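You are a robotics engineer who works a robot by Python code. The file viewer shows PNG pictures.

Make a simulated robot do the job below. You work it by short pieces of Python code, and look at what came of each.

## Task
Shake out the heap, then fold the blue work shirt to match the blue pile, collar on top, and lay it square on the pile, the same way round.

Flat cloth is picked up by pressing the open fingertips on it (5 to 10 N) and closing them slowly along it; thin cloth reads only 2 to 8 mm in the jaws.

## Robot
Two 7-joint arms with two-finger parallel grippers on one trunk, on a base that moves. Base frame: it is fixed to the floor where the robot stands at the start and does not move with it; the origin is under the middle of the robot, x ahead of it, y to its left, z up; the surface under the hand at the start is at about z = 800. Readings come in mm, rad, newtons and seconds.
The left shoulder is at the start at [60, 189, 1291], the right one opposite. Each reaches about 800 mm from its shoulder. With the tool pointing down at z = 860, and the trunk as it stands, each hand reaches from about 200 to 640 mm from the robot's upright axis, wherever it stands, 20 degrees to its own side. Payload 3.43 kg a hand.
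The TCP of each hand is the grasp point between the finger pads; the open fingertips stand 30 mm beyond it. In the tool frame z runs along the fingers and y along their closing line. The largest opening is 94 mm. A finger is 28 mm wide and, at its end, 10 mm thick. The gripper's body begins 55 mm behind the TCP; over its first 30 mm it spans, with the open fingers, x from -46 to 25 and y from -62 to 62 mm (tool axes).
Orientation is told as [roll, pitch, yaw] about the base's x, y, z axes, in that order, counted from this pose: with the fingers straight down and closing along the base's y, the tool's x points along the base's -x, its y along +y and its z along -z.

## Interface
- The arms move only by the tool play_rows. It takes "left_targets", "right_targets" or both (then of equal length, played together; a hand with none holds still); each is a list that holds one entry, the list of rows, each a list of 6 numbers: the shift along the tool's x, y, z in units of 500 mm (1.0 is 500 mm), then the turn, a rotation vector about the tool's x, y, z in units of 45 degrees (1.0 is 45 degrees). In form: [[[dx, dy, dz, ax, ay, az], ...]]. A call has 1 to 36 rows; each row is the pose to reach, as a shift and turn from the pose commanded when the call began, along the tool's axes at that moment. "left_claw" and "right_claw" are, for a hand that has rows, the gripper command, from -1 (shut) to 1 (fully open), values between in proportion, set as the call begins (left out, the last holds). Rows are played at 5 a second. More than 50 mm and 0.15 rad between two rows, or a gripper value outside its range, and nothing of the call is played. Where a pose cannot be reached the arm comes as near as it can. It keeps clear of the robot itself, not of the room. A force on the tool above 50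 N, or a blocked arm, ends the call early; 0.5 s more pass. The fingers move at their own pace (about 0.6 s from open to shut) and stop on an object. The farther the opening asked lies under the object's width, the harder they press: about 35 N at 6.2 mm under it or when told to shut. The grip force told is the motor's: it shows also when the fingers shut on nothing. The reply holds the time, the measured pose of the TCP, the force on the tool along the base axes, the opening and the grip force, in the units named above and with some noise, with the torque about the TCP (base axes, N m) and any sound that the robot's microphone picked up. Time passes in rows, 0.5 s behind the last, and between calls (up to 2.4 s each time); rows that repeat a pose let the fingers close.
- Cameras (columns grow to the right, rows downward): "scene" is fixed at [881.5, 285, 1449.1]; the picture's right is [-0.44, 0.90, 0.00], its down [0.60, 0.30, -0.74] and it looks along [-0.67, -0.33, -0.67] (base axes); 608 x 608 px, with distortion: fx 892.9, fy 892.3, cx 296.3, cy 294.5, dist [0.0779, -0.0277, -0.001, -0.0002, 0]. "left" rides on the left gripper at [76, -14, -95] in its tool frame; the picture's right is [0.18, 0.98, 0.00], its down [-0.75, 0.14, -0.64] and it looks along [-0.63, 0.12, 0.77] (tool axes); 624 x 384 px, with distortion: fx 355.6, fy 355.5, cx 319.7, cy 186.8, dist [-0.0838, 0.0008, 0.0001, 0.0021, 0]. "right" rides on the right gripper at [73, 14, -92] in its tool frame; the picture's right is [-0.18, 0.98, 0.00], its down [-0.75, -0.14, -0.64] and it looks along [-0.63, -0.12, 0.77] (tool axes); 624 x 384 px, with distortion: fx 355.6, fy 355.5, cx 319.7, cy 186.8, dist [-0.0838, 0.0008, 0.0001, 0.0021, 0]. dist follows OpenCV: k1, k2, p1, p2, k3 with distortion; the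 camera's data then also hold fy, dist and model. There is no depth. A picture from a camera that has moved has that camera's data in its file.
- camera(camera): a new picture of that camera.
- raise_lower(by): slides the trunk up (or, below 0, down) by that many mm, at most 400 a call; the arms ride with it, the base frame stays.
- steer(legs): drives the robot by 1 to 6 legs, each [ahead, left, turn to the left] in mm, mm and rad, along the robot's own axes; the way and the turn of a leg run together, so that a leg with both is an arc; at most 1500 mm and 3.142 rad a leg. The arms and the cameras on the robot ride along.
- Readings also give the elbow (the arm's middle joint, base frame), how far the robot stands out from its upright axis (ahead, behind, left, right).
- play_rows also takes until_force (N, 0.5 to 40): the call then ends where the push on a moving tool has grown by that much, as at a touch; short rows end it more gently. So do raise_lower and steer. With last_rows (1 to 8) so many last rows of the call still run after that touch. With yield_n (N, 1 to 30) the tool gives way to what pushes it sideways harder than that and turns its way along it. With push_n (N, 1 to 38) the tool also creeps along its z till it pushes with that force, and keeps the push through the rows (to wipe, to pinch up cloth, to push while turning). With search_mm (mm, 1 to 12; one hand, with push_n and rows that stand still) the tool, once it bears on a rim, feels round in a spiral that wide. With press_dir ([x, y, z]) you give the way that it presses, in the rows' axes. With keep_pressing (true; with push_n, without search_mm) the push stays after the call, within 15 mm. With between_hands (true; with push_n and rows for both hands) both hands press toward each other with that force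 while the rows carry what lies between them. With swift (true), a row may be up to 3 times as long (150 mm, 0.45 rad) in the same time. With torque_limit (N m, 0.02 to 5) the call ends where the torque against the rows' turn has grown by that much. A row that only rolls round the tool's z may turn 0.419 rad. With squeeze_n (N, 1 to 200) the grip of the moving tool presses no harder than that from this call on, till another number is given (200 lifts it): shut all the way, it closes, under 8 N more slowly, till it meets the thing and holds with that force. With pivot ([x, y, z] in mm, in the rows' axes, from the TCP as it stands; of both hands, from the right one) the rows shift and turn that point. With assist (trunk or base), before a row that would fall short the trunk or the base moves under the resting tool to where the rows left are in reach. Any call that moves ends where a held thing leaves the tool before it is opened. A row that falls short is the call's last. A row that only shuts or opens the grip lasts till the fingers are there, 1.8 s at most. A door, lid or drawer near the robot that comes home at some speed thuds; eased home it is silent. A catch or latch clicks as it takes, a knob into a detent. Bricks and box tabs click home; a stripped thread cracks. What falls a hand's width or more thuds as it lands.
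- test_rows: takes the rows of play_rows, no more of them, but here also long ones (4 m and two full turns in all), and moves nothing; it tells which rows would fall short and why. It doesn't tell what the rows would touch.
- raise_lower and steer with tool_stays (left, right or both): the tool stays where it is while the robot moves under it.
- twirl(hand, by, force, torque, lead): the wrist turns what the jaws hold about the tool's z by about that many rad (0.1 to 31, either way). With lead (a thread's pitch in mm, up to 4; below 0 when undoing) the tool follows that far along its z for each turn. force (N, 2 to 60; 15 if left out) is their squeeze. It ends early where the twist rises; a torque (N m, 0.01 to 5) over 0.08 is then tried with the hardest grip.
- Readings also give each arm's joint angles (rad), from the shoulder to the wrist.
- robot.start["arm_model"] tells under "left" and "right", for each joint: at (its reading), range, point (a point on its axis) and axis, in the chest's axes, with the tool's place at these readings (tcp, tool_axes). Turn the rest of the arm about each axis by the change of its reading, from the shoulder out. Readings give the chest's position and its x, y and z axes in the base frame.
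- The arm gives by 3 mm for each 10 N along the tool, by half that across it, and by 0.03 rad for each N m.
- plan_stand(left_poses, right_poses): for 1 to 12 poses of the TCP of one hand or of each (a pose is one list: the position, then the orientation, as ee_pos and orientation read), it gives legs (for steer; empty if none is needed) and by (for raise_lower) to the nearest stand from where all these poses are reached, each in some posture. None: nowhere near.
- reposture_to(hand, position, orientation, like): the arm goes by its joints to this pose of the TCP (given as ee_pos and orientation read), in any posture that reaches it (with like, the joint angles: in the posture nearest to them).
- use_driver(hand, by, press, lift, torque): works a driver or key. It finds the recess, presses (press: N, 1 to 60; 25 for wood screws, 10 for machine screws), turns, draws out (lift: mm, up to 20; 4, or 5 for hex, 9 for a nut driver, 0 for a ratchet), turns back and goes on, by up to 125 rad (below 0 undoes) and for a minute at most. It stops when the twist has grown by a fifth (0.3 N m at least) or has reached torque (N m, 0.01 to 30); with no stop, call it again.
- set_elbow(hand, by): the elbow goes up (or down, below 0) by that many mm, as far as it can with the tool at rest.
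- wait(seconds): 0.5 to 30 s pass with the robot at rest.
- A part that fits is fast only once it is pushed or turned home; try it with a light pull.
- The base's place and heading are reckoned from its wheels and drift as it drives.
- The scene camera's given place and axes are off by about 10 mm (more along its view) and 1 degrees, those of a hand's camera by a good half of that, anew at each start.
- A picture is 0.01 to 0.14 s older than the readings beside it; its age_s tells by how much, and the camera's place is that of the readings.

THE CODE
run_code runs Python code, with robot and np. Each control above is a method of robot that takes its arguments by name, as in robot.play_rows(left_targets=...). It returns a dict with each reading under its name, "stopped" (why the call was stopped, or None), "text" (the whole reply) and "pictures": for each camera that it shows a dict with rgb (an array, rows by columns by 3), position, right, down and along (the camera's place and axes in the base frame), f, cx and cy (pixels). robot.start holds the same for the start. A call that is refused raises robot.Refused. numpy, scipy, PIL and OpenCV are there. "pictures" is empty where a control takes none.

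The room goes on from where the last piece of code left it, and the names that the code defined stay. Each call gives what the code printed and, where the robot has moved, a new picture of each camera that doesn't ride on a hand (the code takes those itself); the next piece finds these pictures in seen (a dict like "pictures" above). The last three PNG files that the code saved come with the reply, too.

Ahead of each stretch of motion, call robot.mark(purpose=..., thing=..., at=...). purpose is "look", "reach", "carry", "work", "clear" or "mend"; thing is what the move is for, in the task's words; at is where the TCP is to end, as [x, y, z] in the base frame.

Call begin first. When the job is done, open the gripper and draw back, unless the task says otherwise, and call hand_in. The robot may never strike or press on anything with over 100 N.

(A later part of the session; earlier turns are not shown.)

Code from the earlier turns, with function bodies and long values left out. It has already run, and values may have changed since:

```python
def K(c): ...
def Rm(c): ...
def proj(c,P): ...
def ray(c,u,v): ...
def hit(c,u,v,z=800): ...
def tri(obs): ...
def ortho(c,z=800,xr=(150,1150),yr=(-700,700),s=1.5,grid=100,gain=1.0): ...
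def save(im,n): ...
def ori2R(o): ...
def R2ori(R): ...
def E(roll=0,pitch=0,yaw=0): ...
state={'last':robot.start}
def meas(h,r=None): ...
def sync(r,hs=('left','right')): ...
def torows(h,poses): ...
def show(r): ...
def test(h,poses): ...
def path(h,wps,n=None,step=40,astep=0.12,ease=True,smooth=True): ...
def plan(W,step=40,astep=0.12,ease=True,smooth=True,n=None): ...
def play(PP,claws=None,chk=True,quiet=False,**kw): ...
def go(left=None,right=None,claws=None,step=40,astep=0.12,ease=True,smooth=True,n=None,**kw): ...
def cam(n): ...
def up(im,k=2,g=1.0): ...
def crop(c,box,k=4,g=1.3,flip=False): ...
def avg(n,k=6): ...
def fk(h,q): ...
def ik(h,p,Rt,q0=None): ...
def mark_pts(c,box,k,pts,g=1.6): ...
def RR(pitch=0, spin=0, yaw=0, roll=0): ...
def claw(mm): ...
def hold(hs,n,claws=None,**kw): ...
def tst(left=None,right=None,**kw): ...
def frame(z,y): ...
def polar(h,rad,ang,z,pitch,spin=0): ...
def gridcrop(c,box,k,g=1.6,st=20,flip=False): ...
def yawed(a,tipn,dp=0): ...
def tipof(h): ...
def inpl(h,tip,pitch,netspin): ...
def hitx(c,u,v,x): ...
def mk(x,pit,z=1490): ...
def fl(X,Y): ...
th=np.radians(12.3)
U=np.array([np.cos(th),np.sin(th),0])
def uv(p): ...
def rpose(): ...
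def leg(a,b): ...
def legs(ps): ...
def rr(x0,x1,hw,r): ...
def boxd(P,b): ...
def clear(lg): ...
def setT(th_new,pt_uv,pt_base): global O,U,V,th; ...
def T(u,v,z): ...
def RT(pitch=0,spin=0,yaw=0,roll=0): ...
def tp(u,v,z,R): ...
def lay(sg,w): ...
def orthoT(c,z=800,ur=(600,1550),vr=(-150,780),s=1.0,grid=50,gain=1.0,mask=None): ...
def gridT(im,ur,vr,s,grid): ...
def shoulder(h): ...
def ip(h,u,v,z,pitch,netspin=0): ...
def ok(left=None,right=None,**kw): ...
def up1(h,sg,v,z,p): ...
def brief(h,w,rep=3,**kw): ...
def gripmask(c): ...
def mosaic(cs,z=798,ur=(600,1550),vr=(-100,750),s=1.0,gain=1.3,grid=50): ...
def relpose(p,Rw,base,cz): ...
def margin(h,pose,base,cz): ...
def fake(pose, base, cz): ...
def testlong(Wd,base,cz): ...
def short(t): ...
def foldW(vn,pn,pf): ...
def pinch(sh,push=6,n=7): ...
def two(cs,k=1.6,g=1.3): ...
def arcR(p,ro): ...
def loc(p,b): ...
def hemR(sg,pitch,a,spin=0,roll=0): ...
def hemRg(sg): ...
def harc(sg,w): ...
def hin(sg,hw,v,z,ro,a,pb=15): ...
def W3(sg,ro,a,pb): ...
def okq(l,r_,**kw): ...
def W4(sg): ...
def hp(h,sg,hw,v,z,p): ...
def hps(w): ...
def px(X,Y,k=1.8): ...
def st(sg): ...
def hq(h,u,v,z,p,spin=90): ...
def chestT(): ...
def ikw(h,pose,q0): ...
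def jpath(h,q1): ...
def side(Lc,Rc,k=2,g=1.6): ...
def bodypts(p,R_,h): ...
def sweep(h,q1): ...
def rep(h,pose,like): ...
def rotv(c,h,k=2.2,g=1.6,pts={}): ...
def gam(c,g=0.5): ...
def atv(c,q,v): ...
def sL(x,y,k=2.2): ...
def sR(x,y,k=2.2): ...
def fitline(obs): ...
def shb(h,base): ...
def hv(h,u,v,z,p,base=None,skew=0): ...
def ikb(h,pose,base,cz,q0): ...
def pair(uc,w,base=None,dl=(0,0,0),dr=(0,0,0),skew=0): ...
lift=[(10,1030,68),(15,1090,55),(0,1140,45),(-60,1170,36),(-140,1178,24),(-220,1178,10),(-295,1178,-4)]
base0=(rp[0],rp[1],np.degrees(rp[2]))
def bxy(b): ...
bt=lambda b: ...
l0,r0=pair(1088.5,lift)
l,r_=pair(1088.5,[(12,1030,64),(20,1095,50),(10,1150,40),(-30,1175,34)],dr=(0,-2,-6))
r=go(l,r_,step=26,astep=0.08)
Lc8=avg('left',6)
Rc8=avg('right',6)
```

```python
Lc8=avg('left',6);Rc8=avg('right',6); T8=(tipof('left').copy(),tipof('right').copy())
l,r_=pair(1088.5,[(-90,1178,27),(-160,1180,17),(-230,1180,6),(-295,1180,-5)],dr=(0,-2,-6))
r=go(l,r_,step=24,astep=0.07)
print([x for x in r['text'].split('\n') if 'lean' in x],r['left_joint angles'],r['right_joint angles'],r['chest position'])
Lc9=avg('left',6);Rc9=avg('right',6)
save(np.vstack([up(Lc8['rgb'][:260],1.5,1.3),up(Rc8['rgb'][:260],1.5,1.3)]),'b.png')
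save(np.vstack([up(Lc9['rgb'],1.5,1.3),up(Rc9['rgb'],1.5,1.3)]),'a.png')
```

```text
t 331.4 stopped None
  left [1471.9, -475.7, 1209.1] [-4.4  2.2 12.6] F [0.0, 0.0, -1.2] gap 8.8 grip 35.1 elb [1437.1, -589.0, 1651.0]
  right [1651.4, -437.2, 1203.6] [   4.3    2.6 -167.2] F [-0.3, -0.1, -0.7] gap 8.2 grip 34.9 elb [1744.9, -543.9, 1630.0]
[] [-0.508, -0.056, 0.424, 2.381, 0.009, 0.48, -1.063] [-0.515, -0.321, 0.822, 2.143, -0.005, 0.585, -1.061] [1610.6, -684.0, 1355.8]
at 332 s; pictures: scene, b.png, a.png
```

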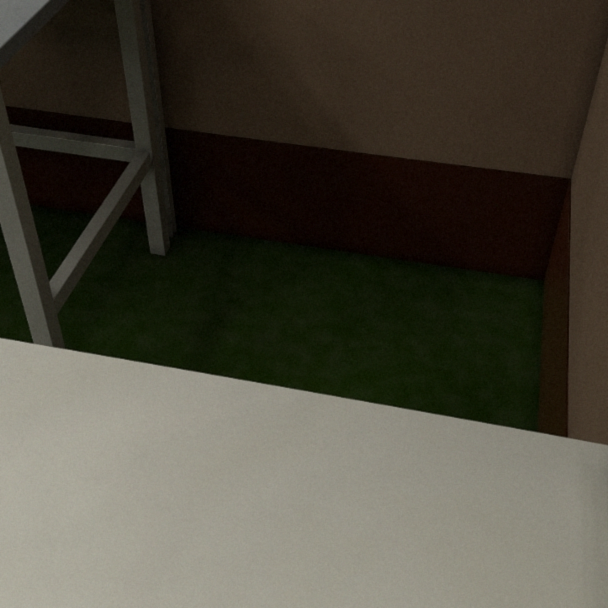

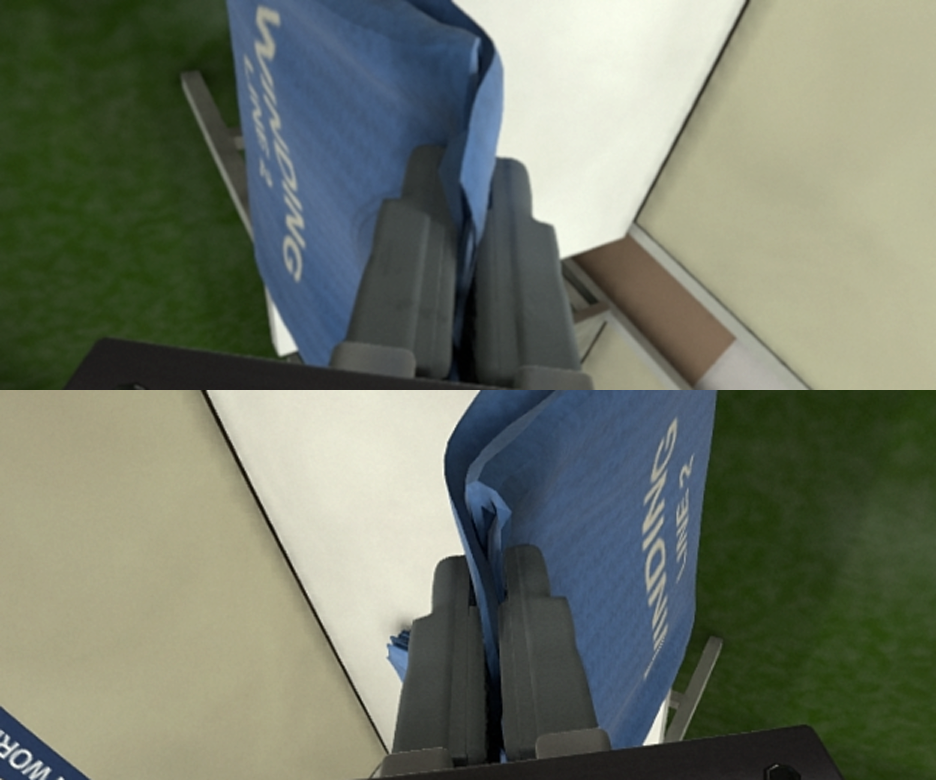

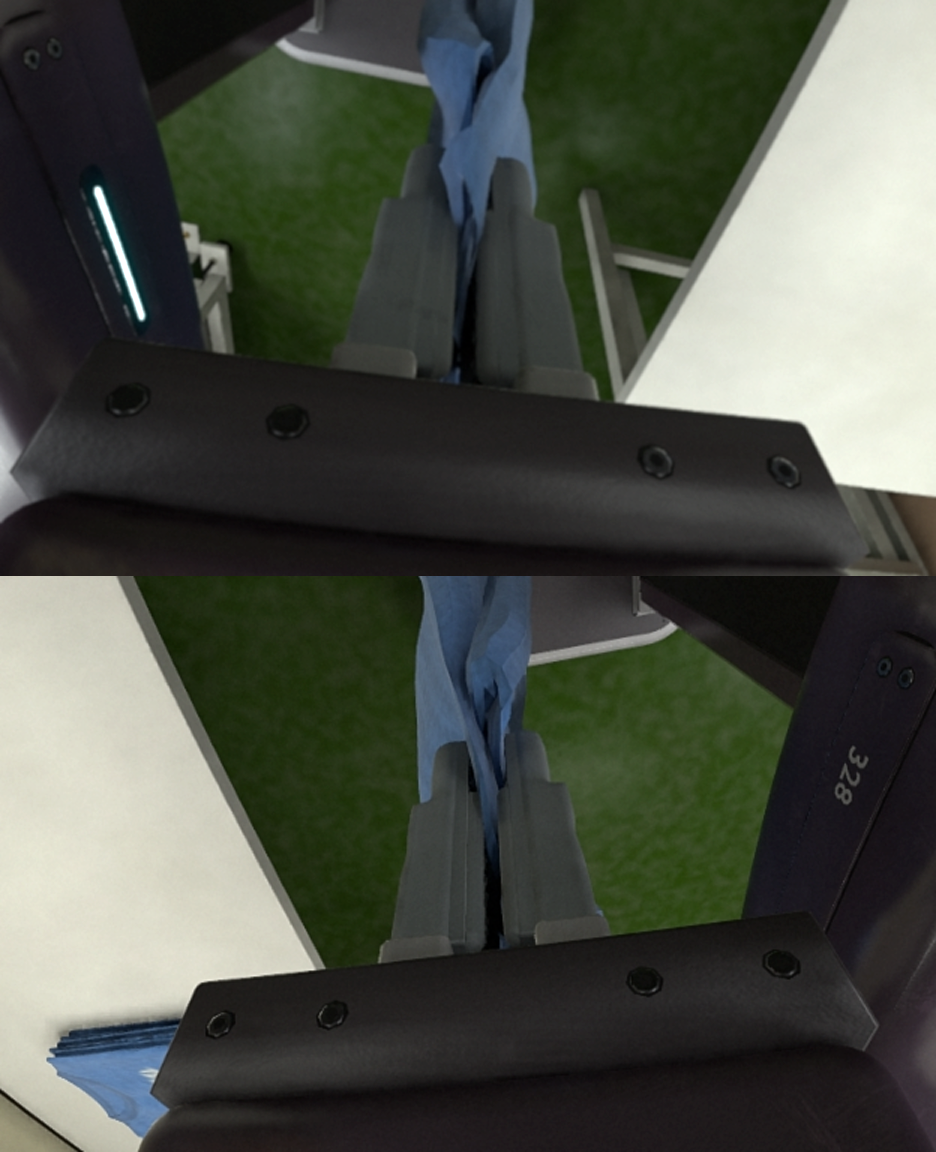

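```python
def atu(c,q,u):
    d=ray(c,*q); p=np.array(c['position']); t=(u-uv(p)[0])/(d@U); return uv(p+t*d).round()
print('tips',uv(T8[0]),uv(T8[1]))
print('R bottom',[atu(Lc8,(173,179),u) for u in(1210,1222,1235)])
print('L bottom',[atu(Rc8,(463,148),u) for u in(967,955,942)])
save(np.hstack([gridcrop(gam(Lc8,.7),(130,0,260,260),4,1.2),gridcrop(gam(Rc8,.7),(380,0,510,260),4,1.2)]),'a.png')
```

```text
tips [ 994.  -30. 1175.] [1182.  -32. 1169.]
R bottom [array([1210.,  -51.,  971.]), array([1222.,  -49.,  960.]), array([1235.,  -46.,  947.])]
L bottom [array([967., -35., 917.]), array([955., -33., 904.]), array([942., -30., 890.])]
at 332 s; pictures: a.png
```

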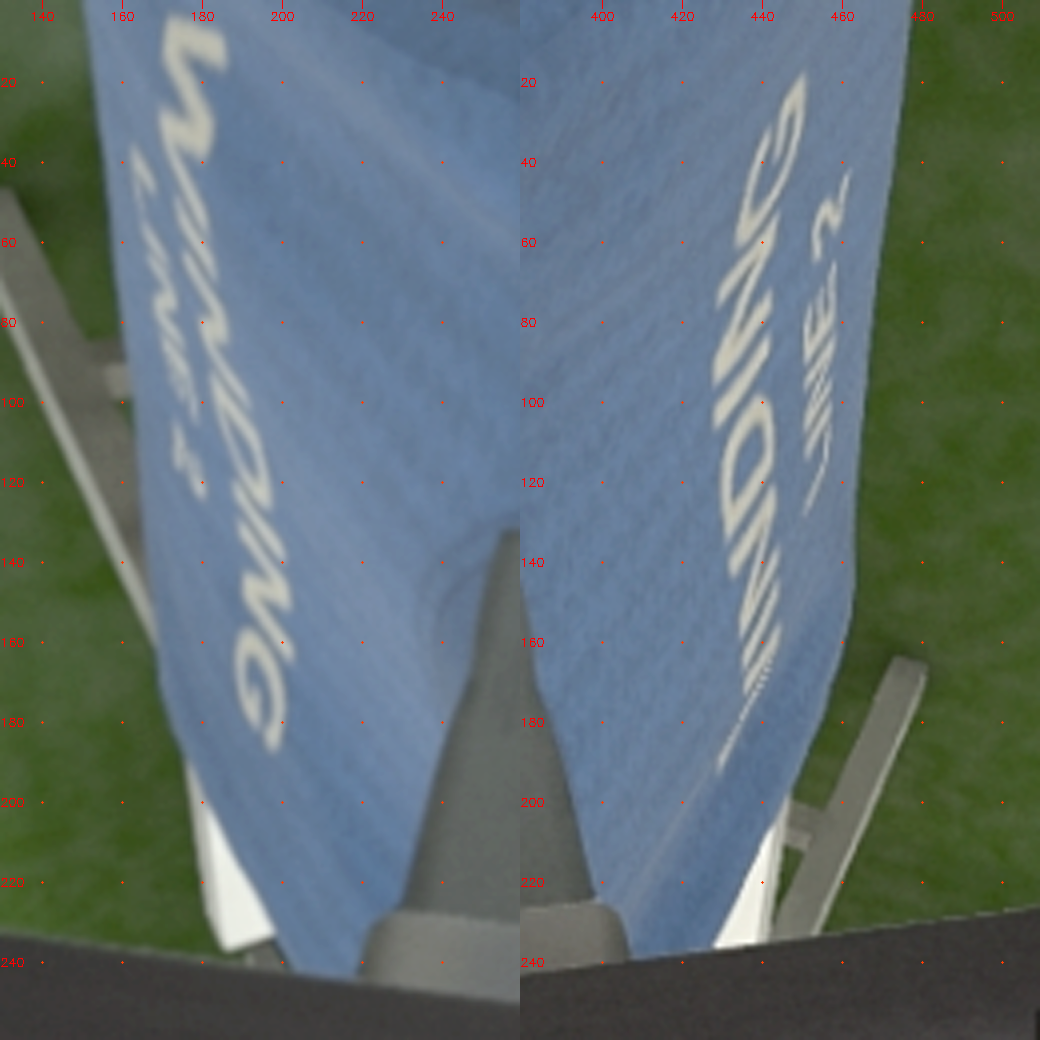

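```python
for n,a,b in(('L',(163,37),(451,128)),('2',(180,124),(462,43)),('G',(198,187),(450,19)),('W',(181,4),(429,193)),('D',(188,112),(437,118))):
    p,e=tri([(Lc8,*a),(Rc8,*b)]); print(n,uv(p).round(),np.round(e,1))
save(orthoT(Rc9,z=842,ur=(300,900),vr=(0,650),s=0.7,gain=1.2),'a.png')
```

```text
L [1043.  -39.  978.] [4.7 4.7]
2 [1130.  -37.  980.] [0.4 0.4]
G [1170.  -40. 1029.] [0.4 0.4]
W [ 999.  -36. 1027.] [4.2 4.2]
D [1086.  -37. 1023.] [3.3 3.3]
at 332 s; pictures: a.png
```

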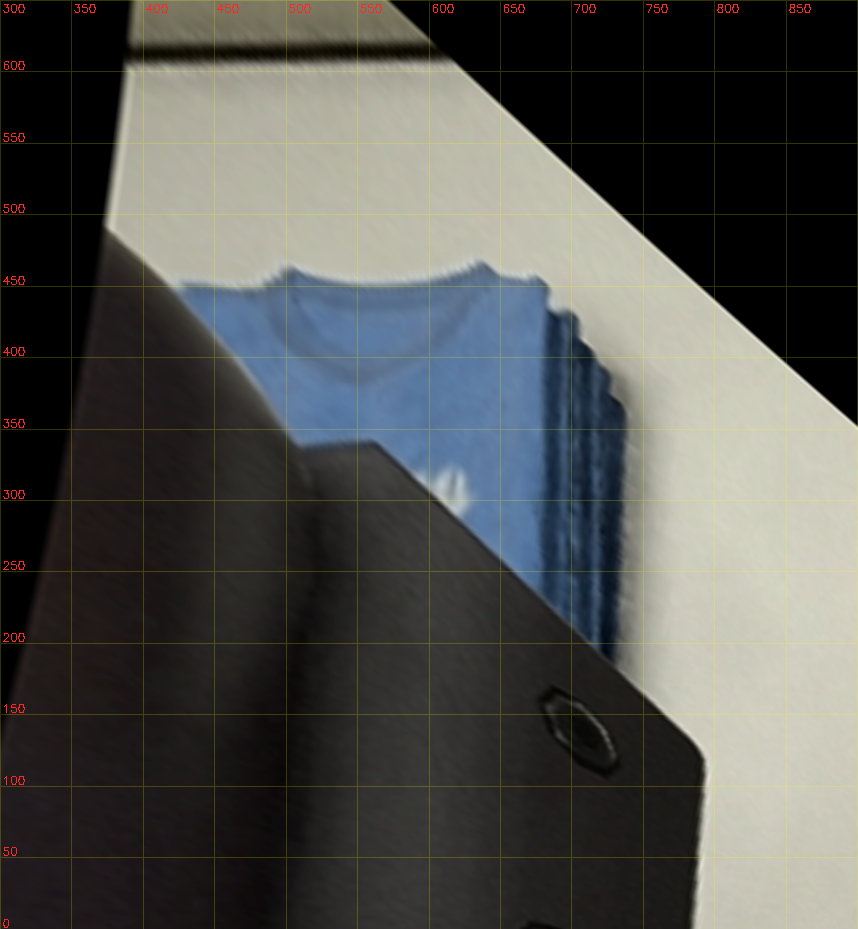

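```python
lg=legs([(530,-95,90)]); print(lg)
r=robot.steer(legs=[[float(x) for x in l] for l in lg]); sync(r); show(r)
print([x for x in r['text'].split('\n') if 'lean' in x],rpose()[:2],np.degrees(rpose()[2]),uv(tipof('left')),uv(tipof('right')))
Lc10=avg('left',6);Rc10=avg('right',6)
save(np.vstack([up(Lc10['rgb'],1.5,1.3),up(Rc10['rgb'],1.5,1.3)]),'a.png')
save(np.hstack([orthoT(c,z=840,ur=(330,780),vr=(-50,600),s=0.75,gain=1.2) for c in(Lc10,Rc10)]),'b.png')
```

```text
[[431.6075869374092, 559.2911800902125, 0.007962483294187805]]
t 336.1 stopped None
  left [835.5, -180.3, 1209.6] [-4.3  2.3 13.2] F [0.3, -0.1, -1.0] gap 8.8 grip 35.0 elb [800.9, -292.9, 1650.9]
  right [1014.1, -139.9, 1204.3] [   4.3    2.5 -166.5] F [-0.1, 0.2, -0.6] gap 8.2 grip 35.0 elb [1107.9, -245.2, 1629.9]
[] [ 531.99 -103.81] 90.34592422598277 [ 439.  131. 1180.] [ 624.  131. 1174.]
at 337 s; pictures: scene, a.png, b.png
```

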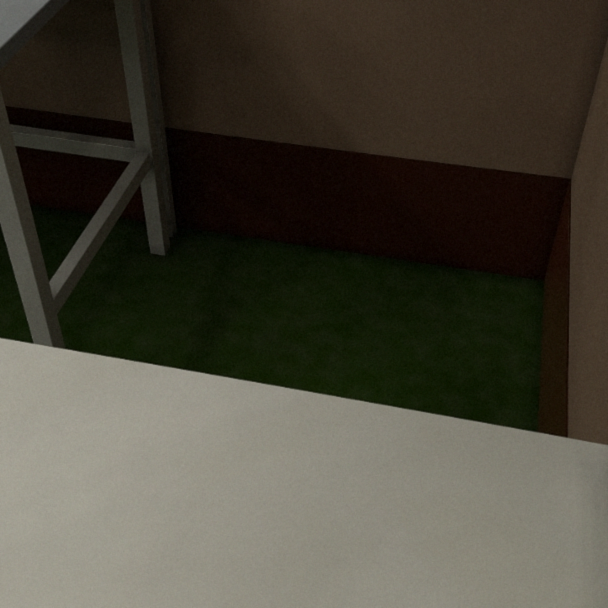

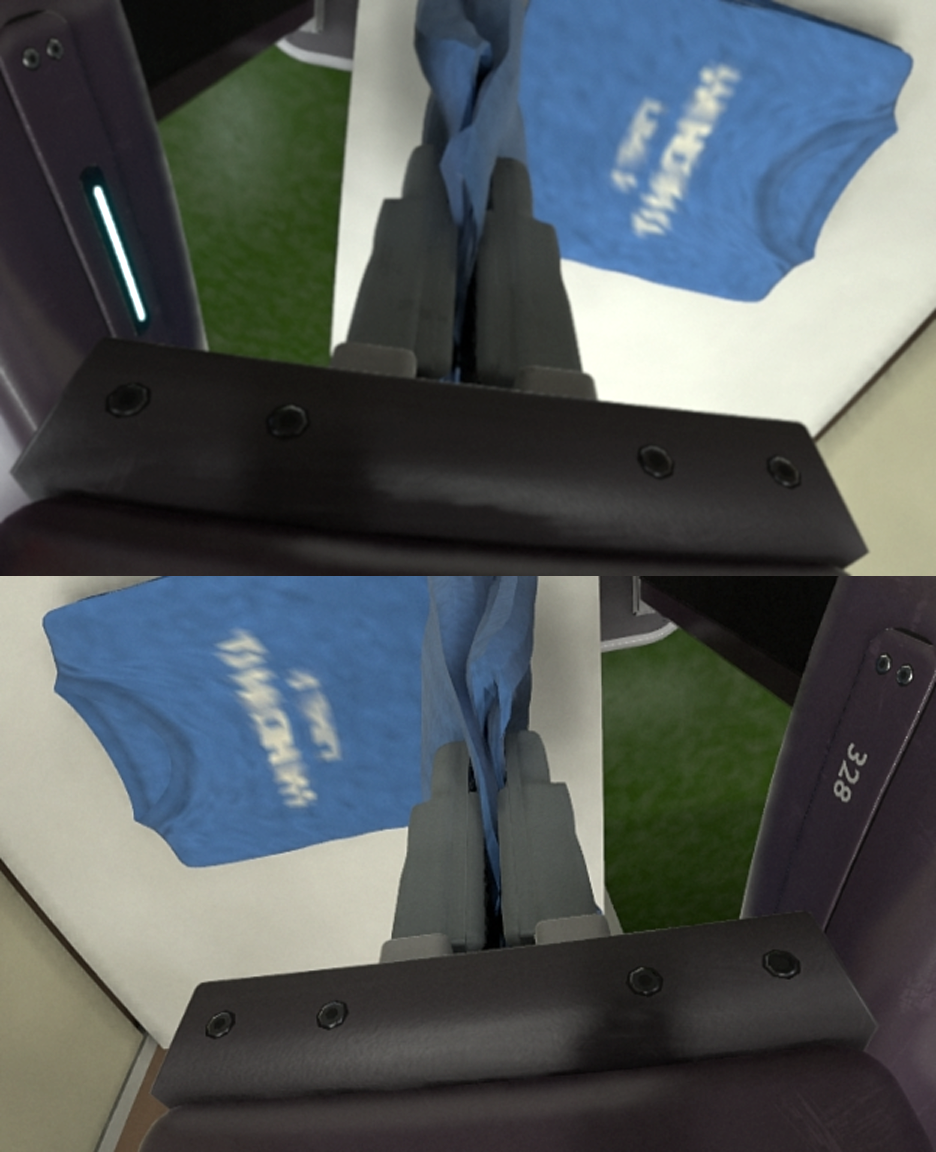

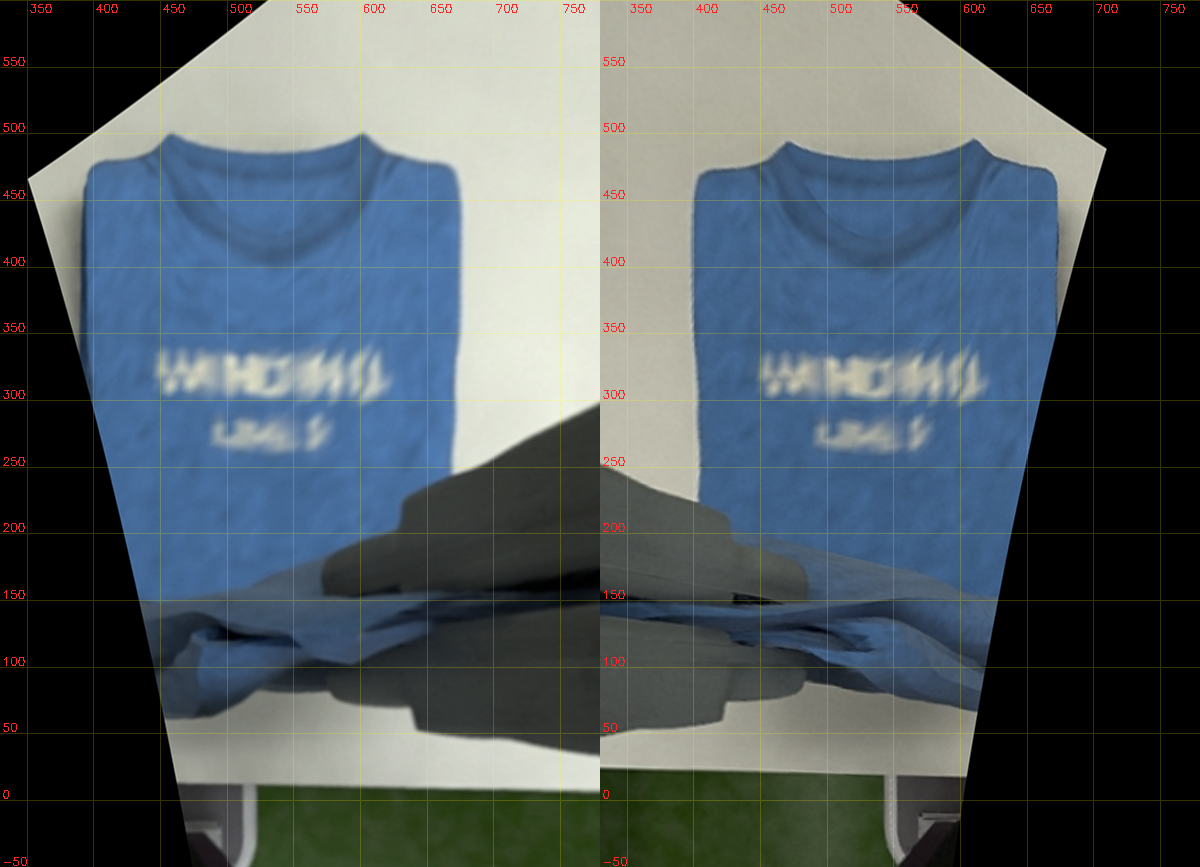

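```python
def lay(w,uc):
    l=[];r_=[]
    for v,z,p,f in w:   # f: 0 hanging .. 1 laid
        l.append(hv('left',uc-93.5,v+3*f,z+3*(1-f),p)); r_.append(hv('right',uc+93.5,v-3*f,z-3*(1-f),p))
    return l,r_
robot.mark(purpose='carry',thing='folded blue work shirt onto the blue pile',at=[float(x) for x in T(536,438,902)])
w=[(142,1160,-5,0),(152,1143,-6,0),(164,1128,-6,0),(188,1111,-7,.05),(218,1088,-8,.1),(273,1040,-8,.25),(334,982,-8,.45)]
l,r_=lay(w,536)
r=go(l,r_,step=17,astep=0.06)
print([x for x in r['text'].split('\n') if 'lean' in x],r['left_joint angles'],r['right_joint angles'],r['chest position'])
Lc11=avg('left',6);Rc11=avg('right',6)
save(np.vstack([up(Lc11['rgb'][:300],1.6,1.3),up(Rc11['rgb'][:300],1.6,1.3)]),'a.png')
save(np.hstack([orthoT(c,z=845,ur=(330,780),vr=(0,600),s=0.75,gain=1.2) for c in(Lc11,Rc11)]),'b.png')
```

```text
t 342.1 stopped None
  left [793.2, 22.2, 1012.8] [-7.8  2.2 12.3] F [0.0, -0.2, -0.6] gap 8.8 grip 35.0 elb [789.8, -82.0, 1455.9]
  right [974.7, 60.4, 1010.7] [   7.8    2.1 -167.2] F [-0.4, -0.5, -0.2] gap 8.2 grip 34.9 elb [1022.0, -36.0, 1452.9]
[] [-0.265, 0.918, 0.419, 1.431, -0.007, 0.511, -1.307] [-0.239, 0.831, 0.595, 1.33, -0.007, 0.524, -1.321] [975.2, -384.0, 1356.4]
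at 342 s; pictures: scene, a.png, b.png
```

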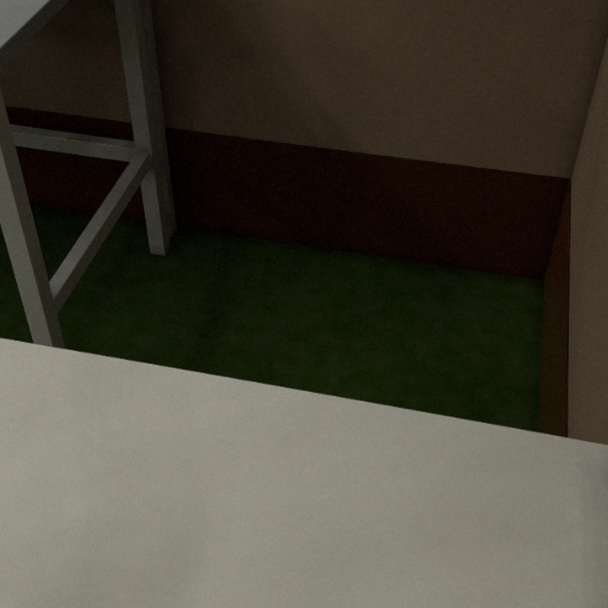

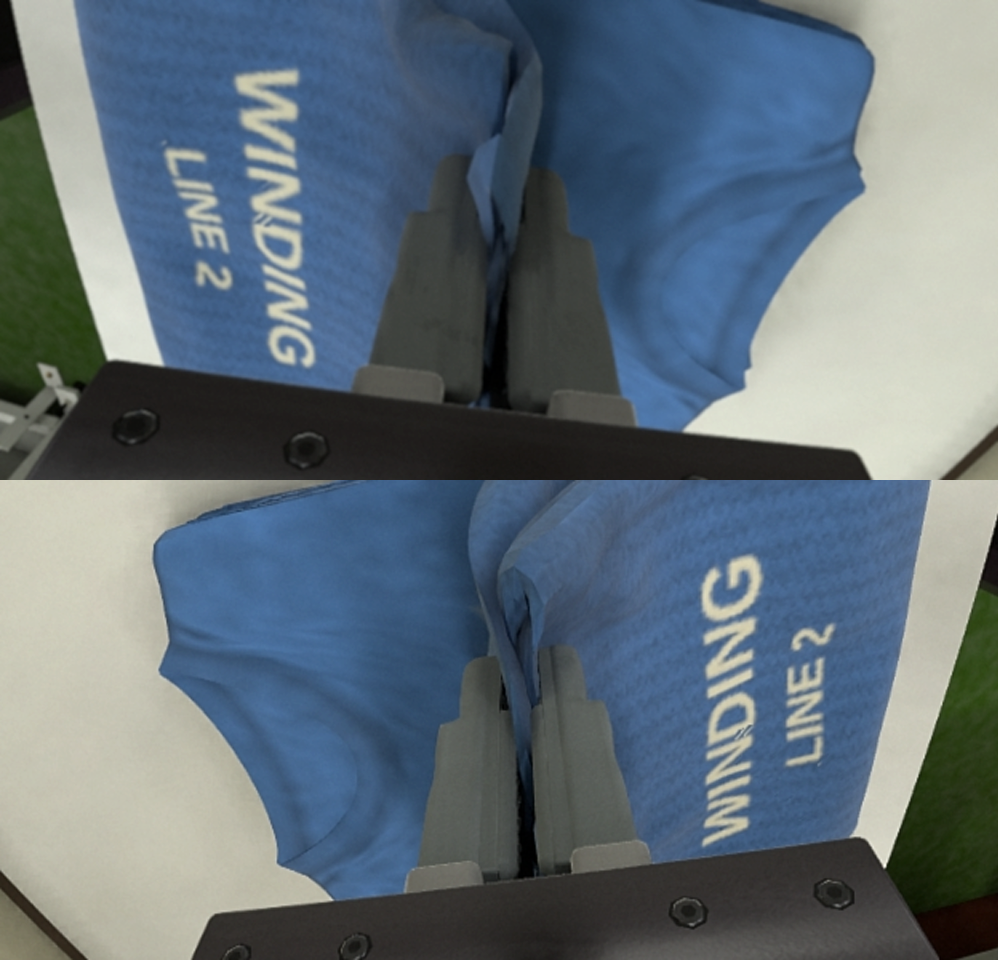

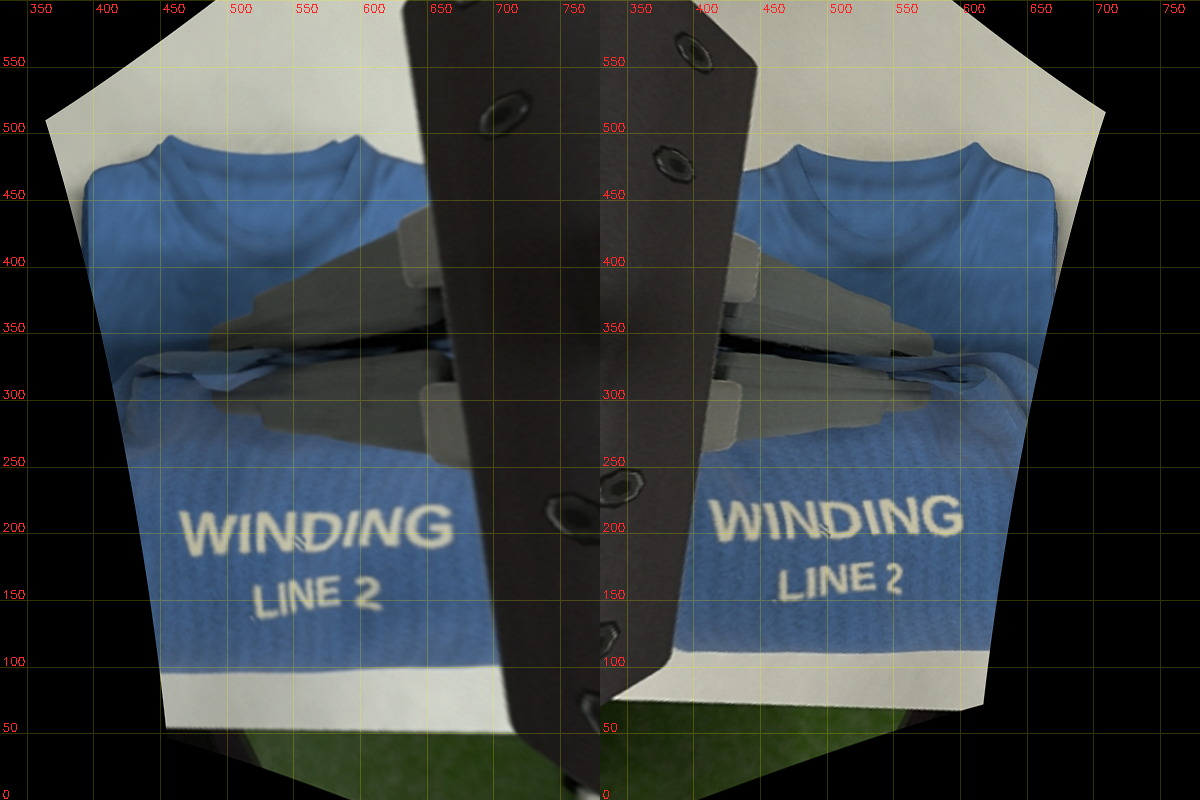

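```python
w=[(368,950,-8,.6),(398,920,-8,.75),(426,890,-8,.9),(440,874,-8,1)]
l,r_=lay(w,535.5)
r=go(l,r_,step=15,astep=0.06)
print([x for x in r['text'].split('\n') if 'lean' in x],r['left_joint angles'],r['right_joint angles'],r['chest position'],uv(tipof('left')),uv(tipof('right')))
Lc12=avg('left',6);Rc12=avg('right',6)
save(np.vstack([up(Lc12['rgb'][:300],1.6,1.3),up(Rc12['rgb'][:300],1.6,1.3)]),'a.png')
save(np.hstack([orthoT(c,z=865,ur=(330,780),vr=(50,600),s=0.75,gain=1.2) for c in(Lc12,Rc12)]),'b.png')
```

```text
t 345.1 stopped None
  left [769.2, 127.4, 903.5] [-8.   1.7 12.3] F [0.6, -0.9, 0.2] gap 8.8 grip 34.5 elb [773.0, -62.9, 1270.9]
  right [952.0, 160.8, 905.7] [   8.2    1.5 -167.3] F [0.6, -2.9, 5.1] gap 8.5 grip 34.9 elb [1024.1, -6.1, 1284.0]
[] [-0.208, 1.717, 0.031, 0.593, -0.003, 0.941, -1.368] [-0.187, 1.6, 0.188, 0.604, 0.0, 0.894, -1.381] [975.2, -384.6, 1356.7] [442. 443. 874.] [629. 437. 874.]
at 346 s; pictures: scene, a.png, b.png
```

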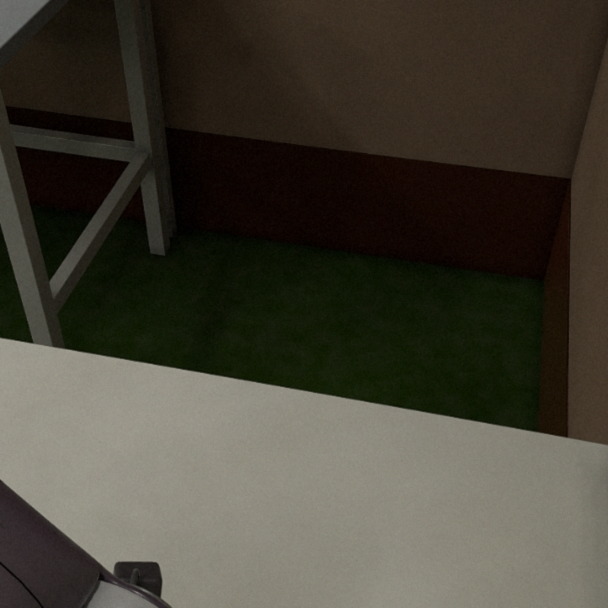

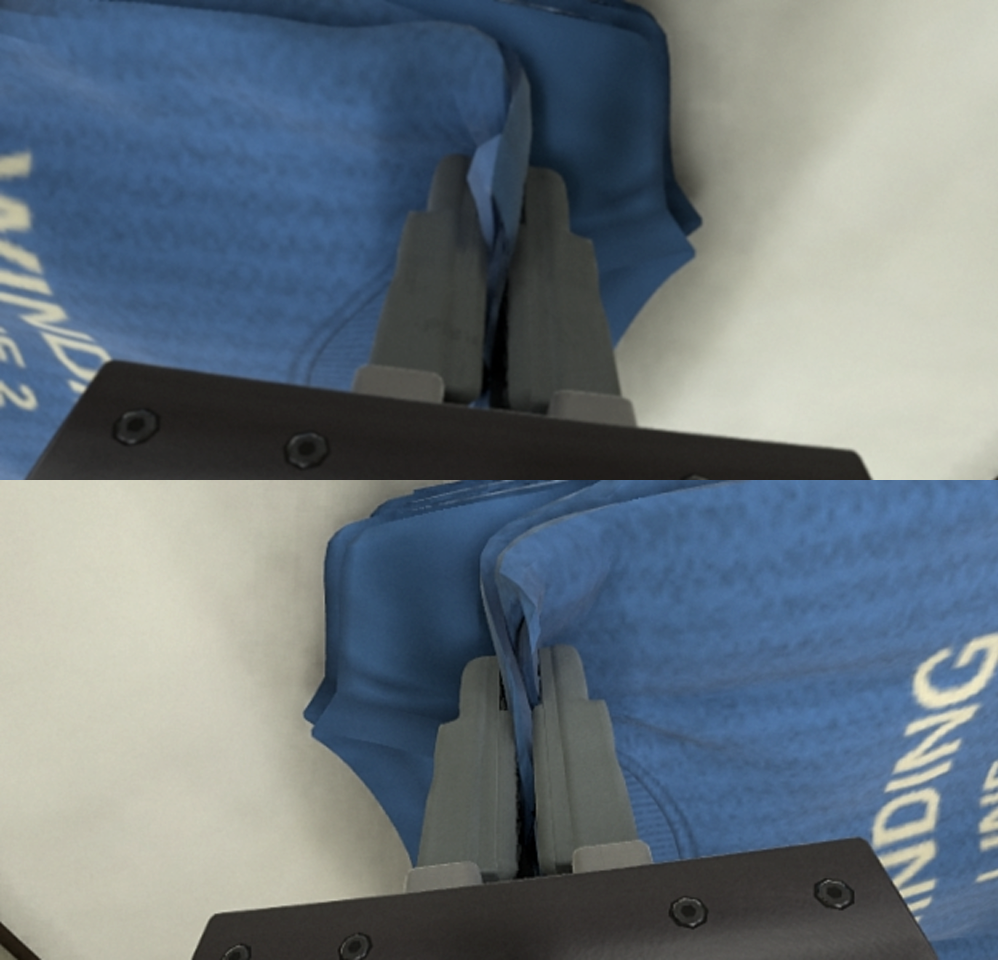

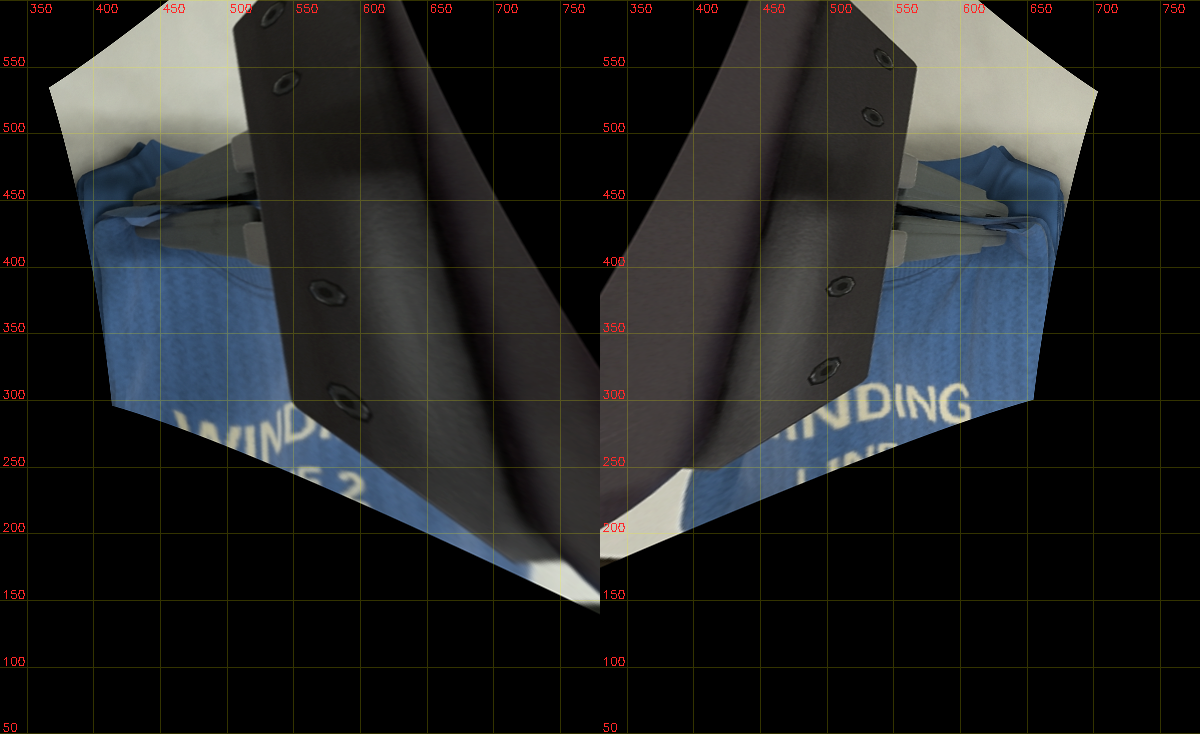

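```python
l,r_=lay([(443,882,-6,1)],535.5)
r=go(l,r_,step=10,ease=False)
robot.mark(purpose='clear',thing='folded blue work shirt on the pile',at=[float(x) for x in T(536,480,915)])
l,r_=lay([(462,883,-2,1),(482,885,2,1)],535.5)
r=go(l,r_,claws={'left':claw(80),'right':claw(80)},n=3,ease=False)
print([x for x in r['text'].split('\n') if 'lean' in x],r['left_joint angles'],uv(tipof('left')),uv(tipof('right')))
Lc13=avg('left',6);Rc13=avg('right',6)
save(np.vstack([up(Lc13['rgb'][:300],1.6,1.4),up(Rc13['rgb'][:300],1.6,1.4)]),'a.png')
save(np.hstack([orthoT(c,z=865,ur=(330,780),vr=(150,600),s=0.75,gain=1.3) for c in(Lc13,Rc13)]),'b.png')
```

```text
t 346.4 stopped None
  left [767.9, 129.5, 910.8] [-5.9  1.2 12.4] F [0.4, -0.6, -0.5] gap 8.8 grip 35.5 elb [772.1, -60.1, 1292.0]
  right [951.4, 164.4, 912.3] [   6.1    1.4 -167.4] F [0.2, -1.5, 1.1] gap 8.2 grip 35.2 elb [1024.0, -3.9, 1299.9]
t 348.4 stopped None
  left [760.3, 163.3, 914.3] [ 2.  -0.3 12.3] F [-0.1, -0.5, -0.4] gap 80.6 grip 0.1 elb [768.0, -60.1, 1292.0]
  right [944.6, 198.2, 915.1] [  -1.8   -0.3 -167.4] F [0.5, -0.2, 0.0] gap 79.9 grip 0.1 elb [1028.1, -2.9, 1299.0]
[] [-0.192, 1.62, 0.098, 0.654, -0.003, 0.731, -1.384] [442. 485. 885.] [629. 479. 885.]
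at 349 s; pictures: scene, a.png, b.png
```

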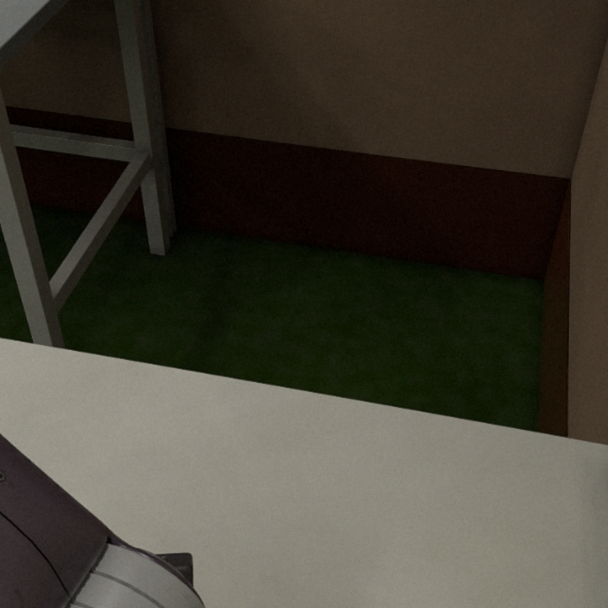

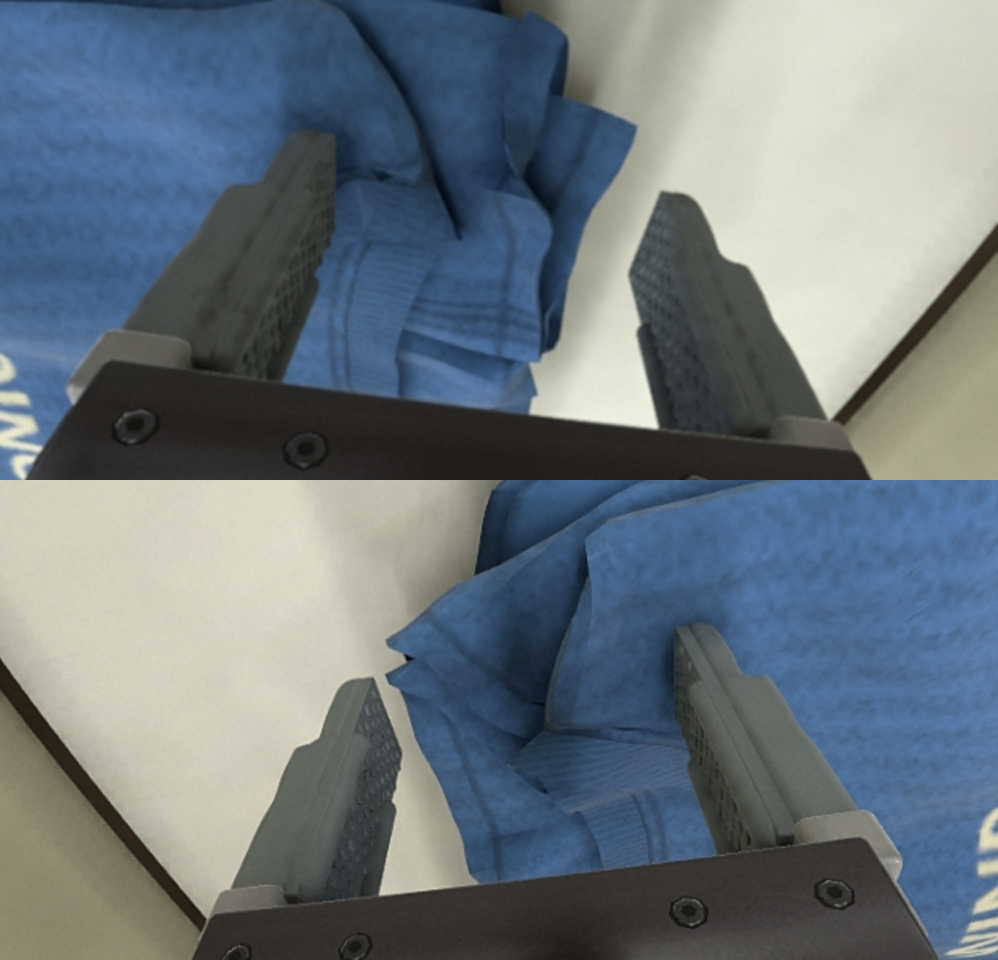

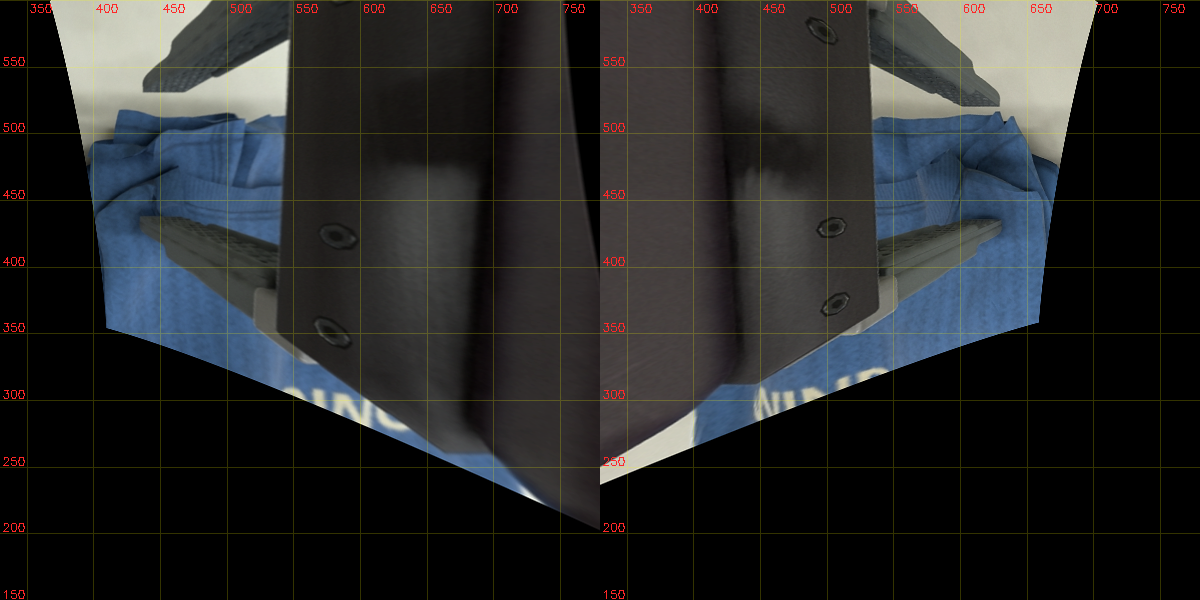

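```python
robot.mark(purpose='clear',thing='folded blue work shirt on the pile',at=[float(x) for x in T(536,320,1160)])
l=[hv('left',442,484,930,0),hv('left',436,430,1030,0),hv('left',425,320,1130,0)]
r_=[hv('right',629,478,930,0),hv('right',636,430,1030,0),hv('right',647,320,1130,0)]
r=go(l,r_,step=35)
Lc14=avg('left',8);Rc14=avg('right',8)
save(np.vstack([up(Lc14['rgb'][:300],1.6,1.3),up(Rc14['rgb'][:300],1.6,1.3)]),'a.png')
save(np.hstack([orthoT(c,z=865,ur=(330,750),vr=(50,600),s=0.65,gain=1.3) for c in(Lc14,Rc14)]),'b.png')
```

```text
t 351.9 stopped None
  left [779.4, -0.7, 1159.9] [-0.2  0.1 12.3] F [-0.2, 0.0, -0.6] gap 80.6 grip 0.1 elb [778.9, -166.9, 1583.0]
  right [996.0, 47.2, 1160.0] [  -0.1    0.1 -167.4] F [0.4, -0.2, 0.1] gap 79.9 grip 0.0 elb [1067.2, -111.0, 1579.1]
at 352 s; pictures: scene, a.png, b.png
```

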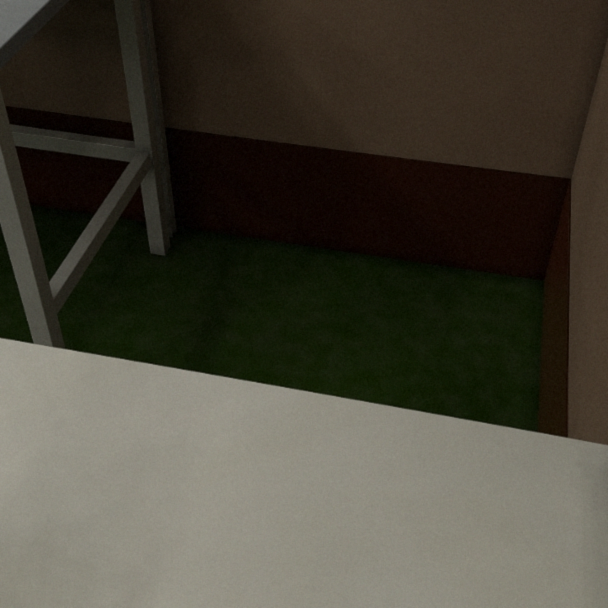

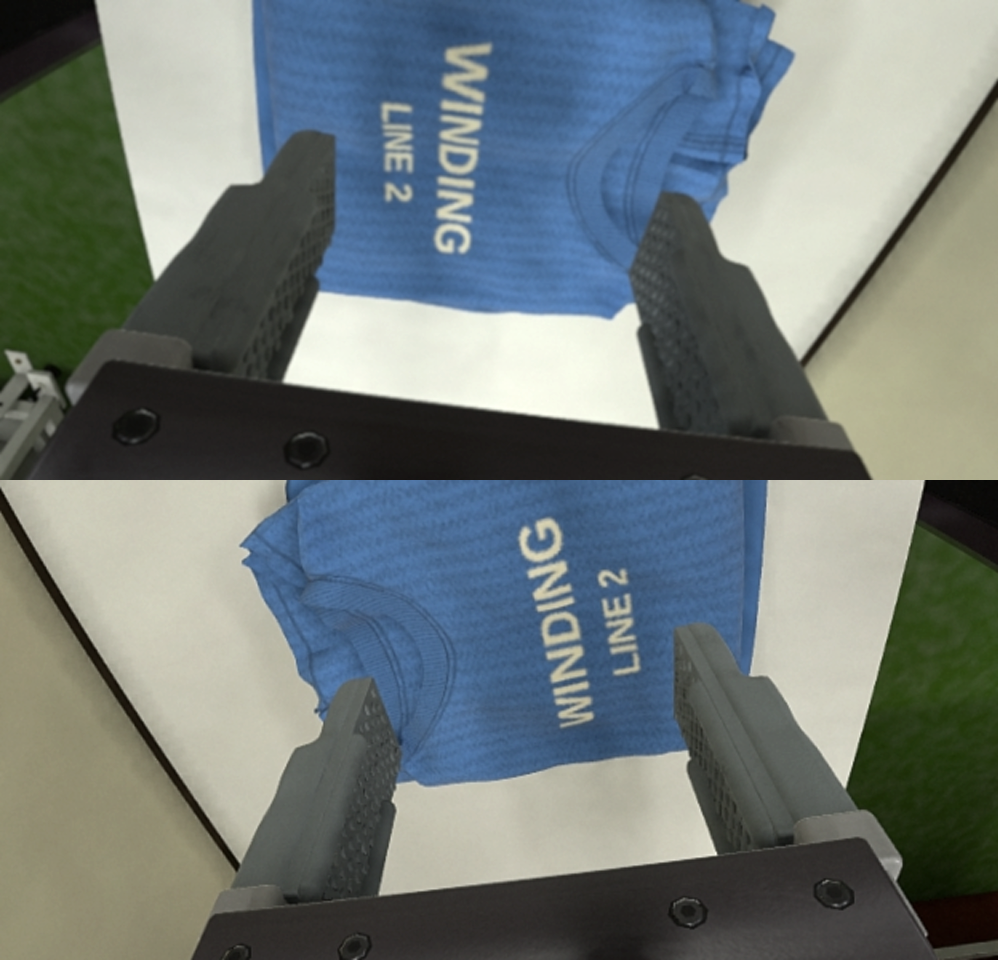

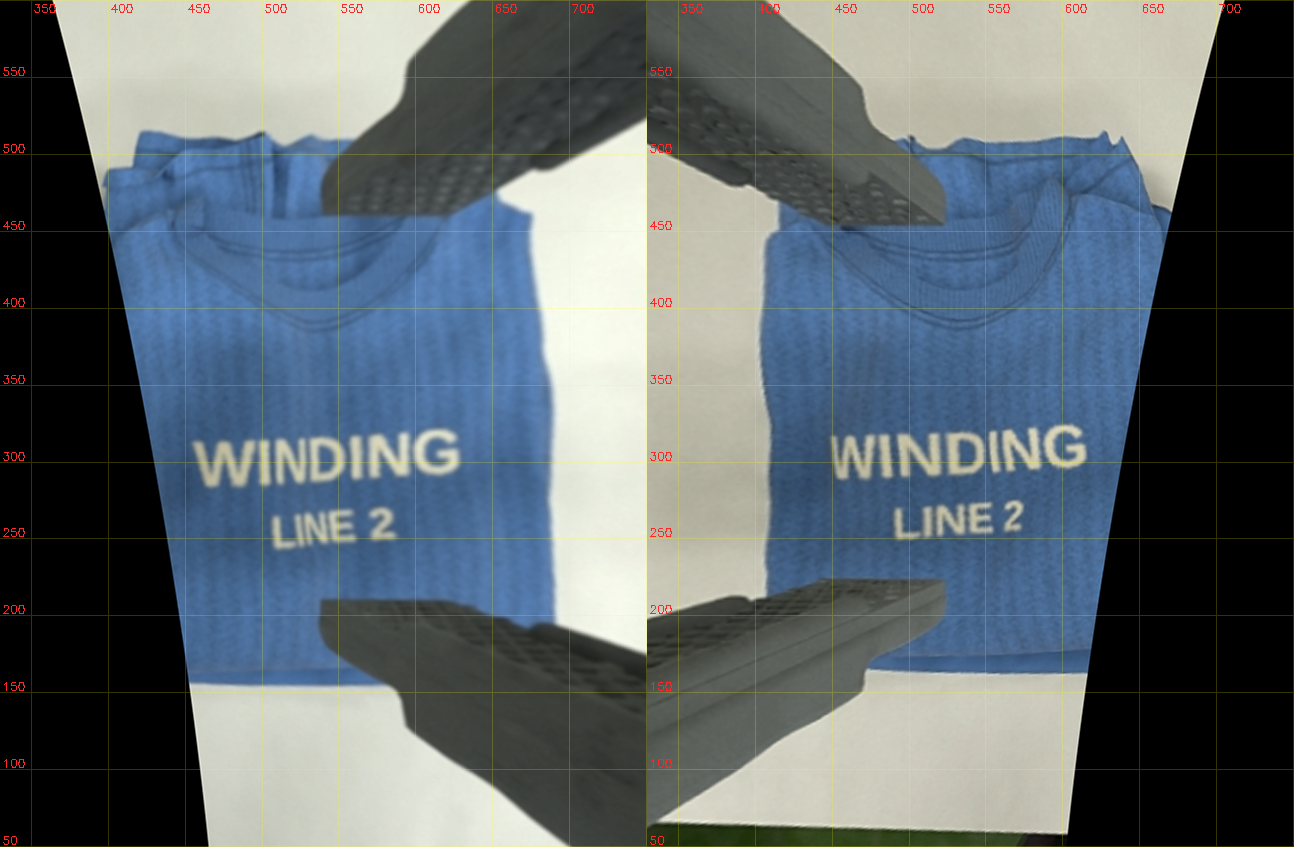

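```python
save(np.hstack([gridcrop(gam(Lc13,.7),(170,0,410,200),3,1.25),gridcrop(gam(Lc14,.7),(380,0,510,120),5,1.25)]),'a.png')
save(np.hstack([gridcrop(gam(Rc13,.7),(230,0,470,240),3,1.25),gridcrop(gam(Rc14,.7),(140,0,260,144),5,1.25)]),'b.png')
for n,a,b in(('W',(447/1.6,47/1.6),(592/1.6,(722-480)/1.6)),('G',(452/1.6,254/1.6),(543/1.6,(517-480)/1.6)),('L',(383/1.6,104/1.6),(638/1.6,(671-480)/1.6)),('2',(386/1.6,201/1.6),(625/1.6,(568-480)/1.6)),('neck',(567/1.6,190/1.6),(455/1.6,(660-480)/1.6))):
    p,e=tri([(Lc14,*a),(Rc14,*b)]); print(n,uv(p).round(),np.round(e,1))
```

```text
W [459. 288. 878.] [2.5 2.5]
G [620. 307. 879.] [1.2 1.2]
L [501. 251. 884.] [2.7 2.7]
2 [578. 255. 880.] [2.2 2.2]
neck [538. 382. 892.] [0.9 0.9]
at 352 s; pictures: a.png, b.png
```

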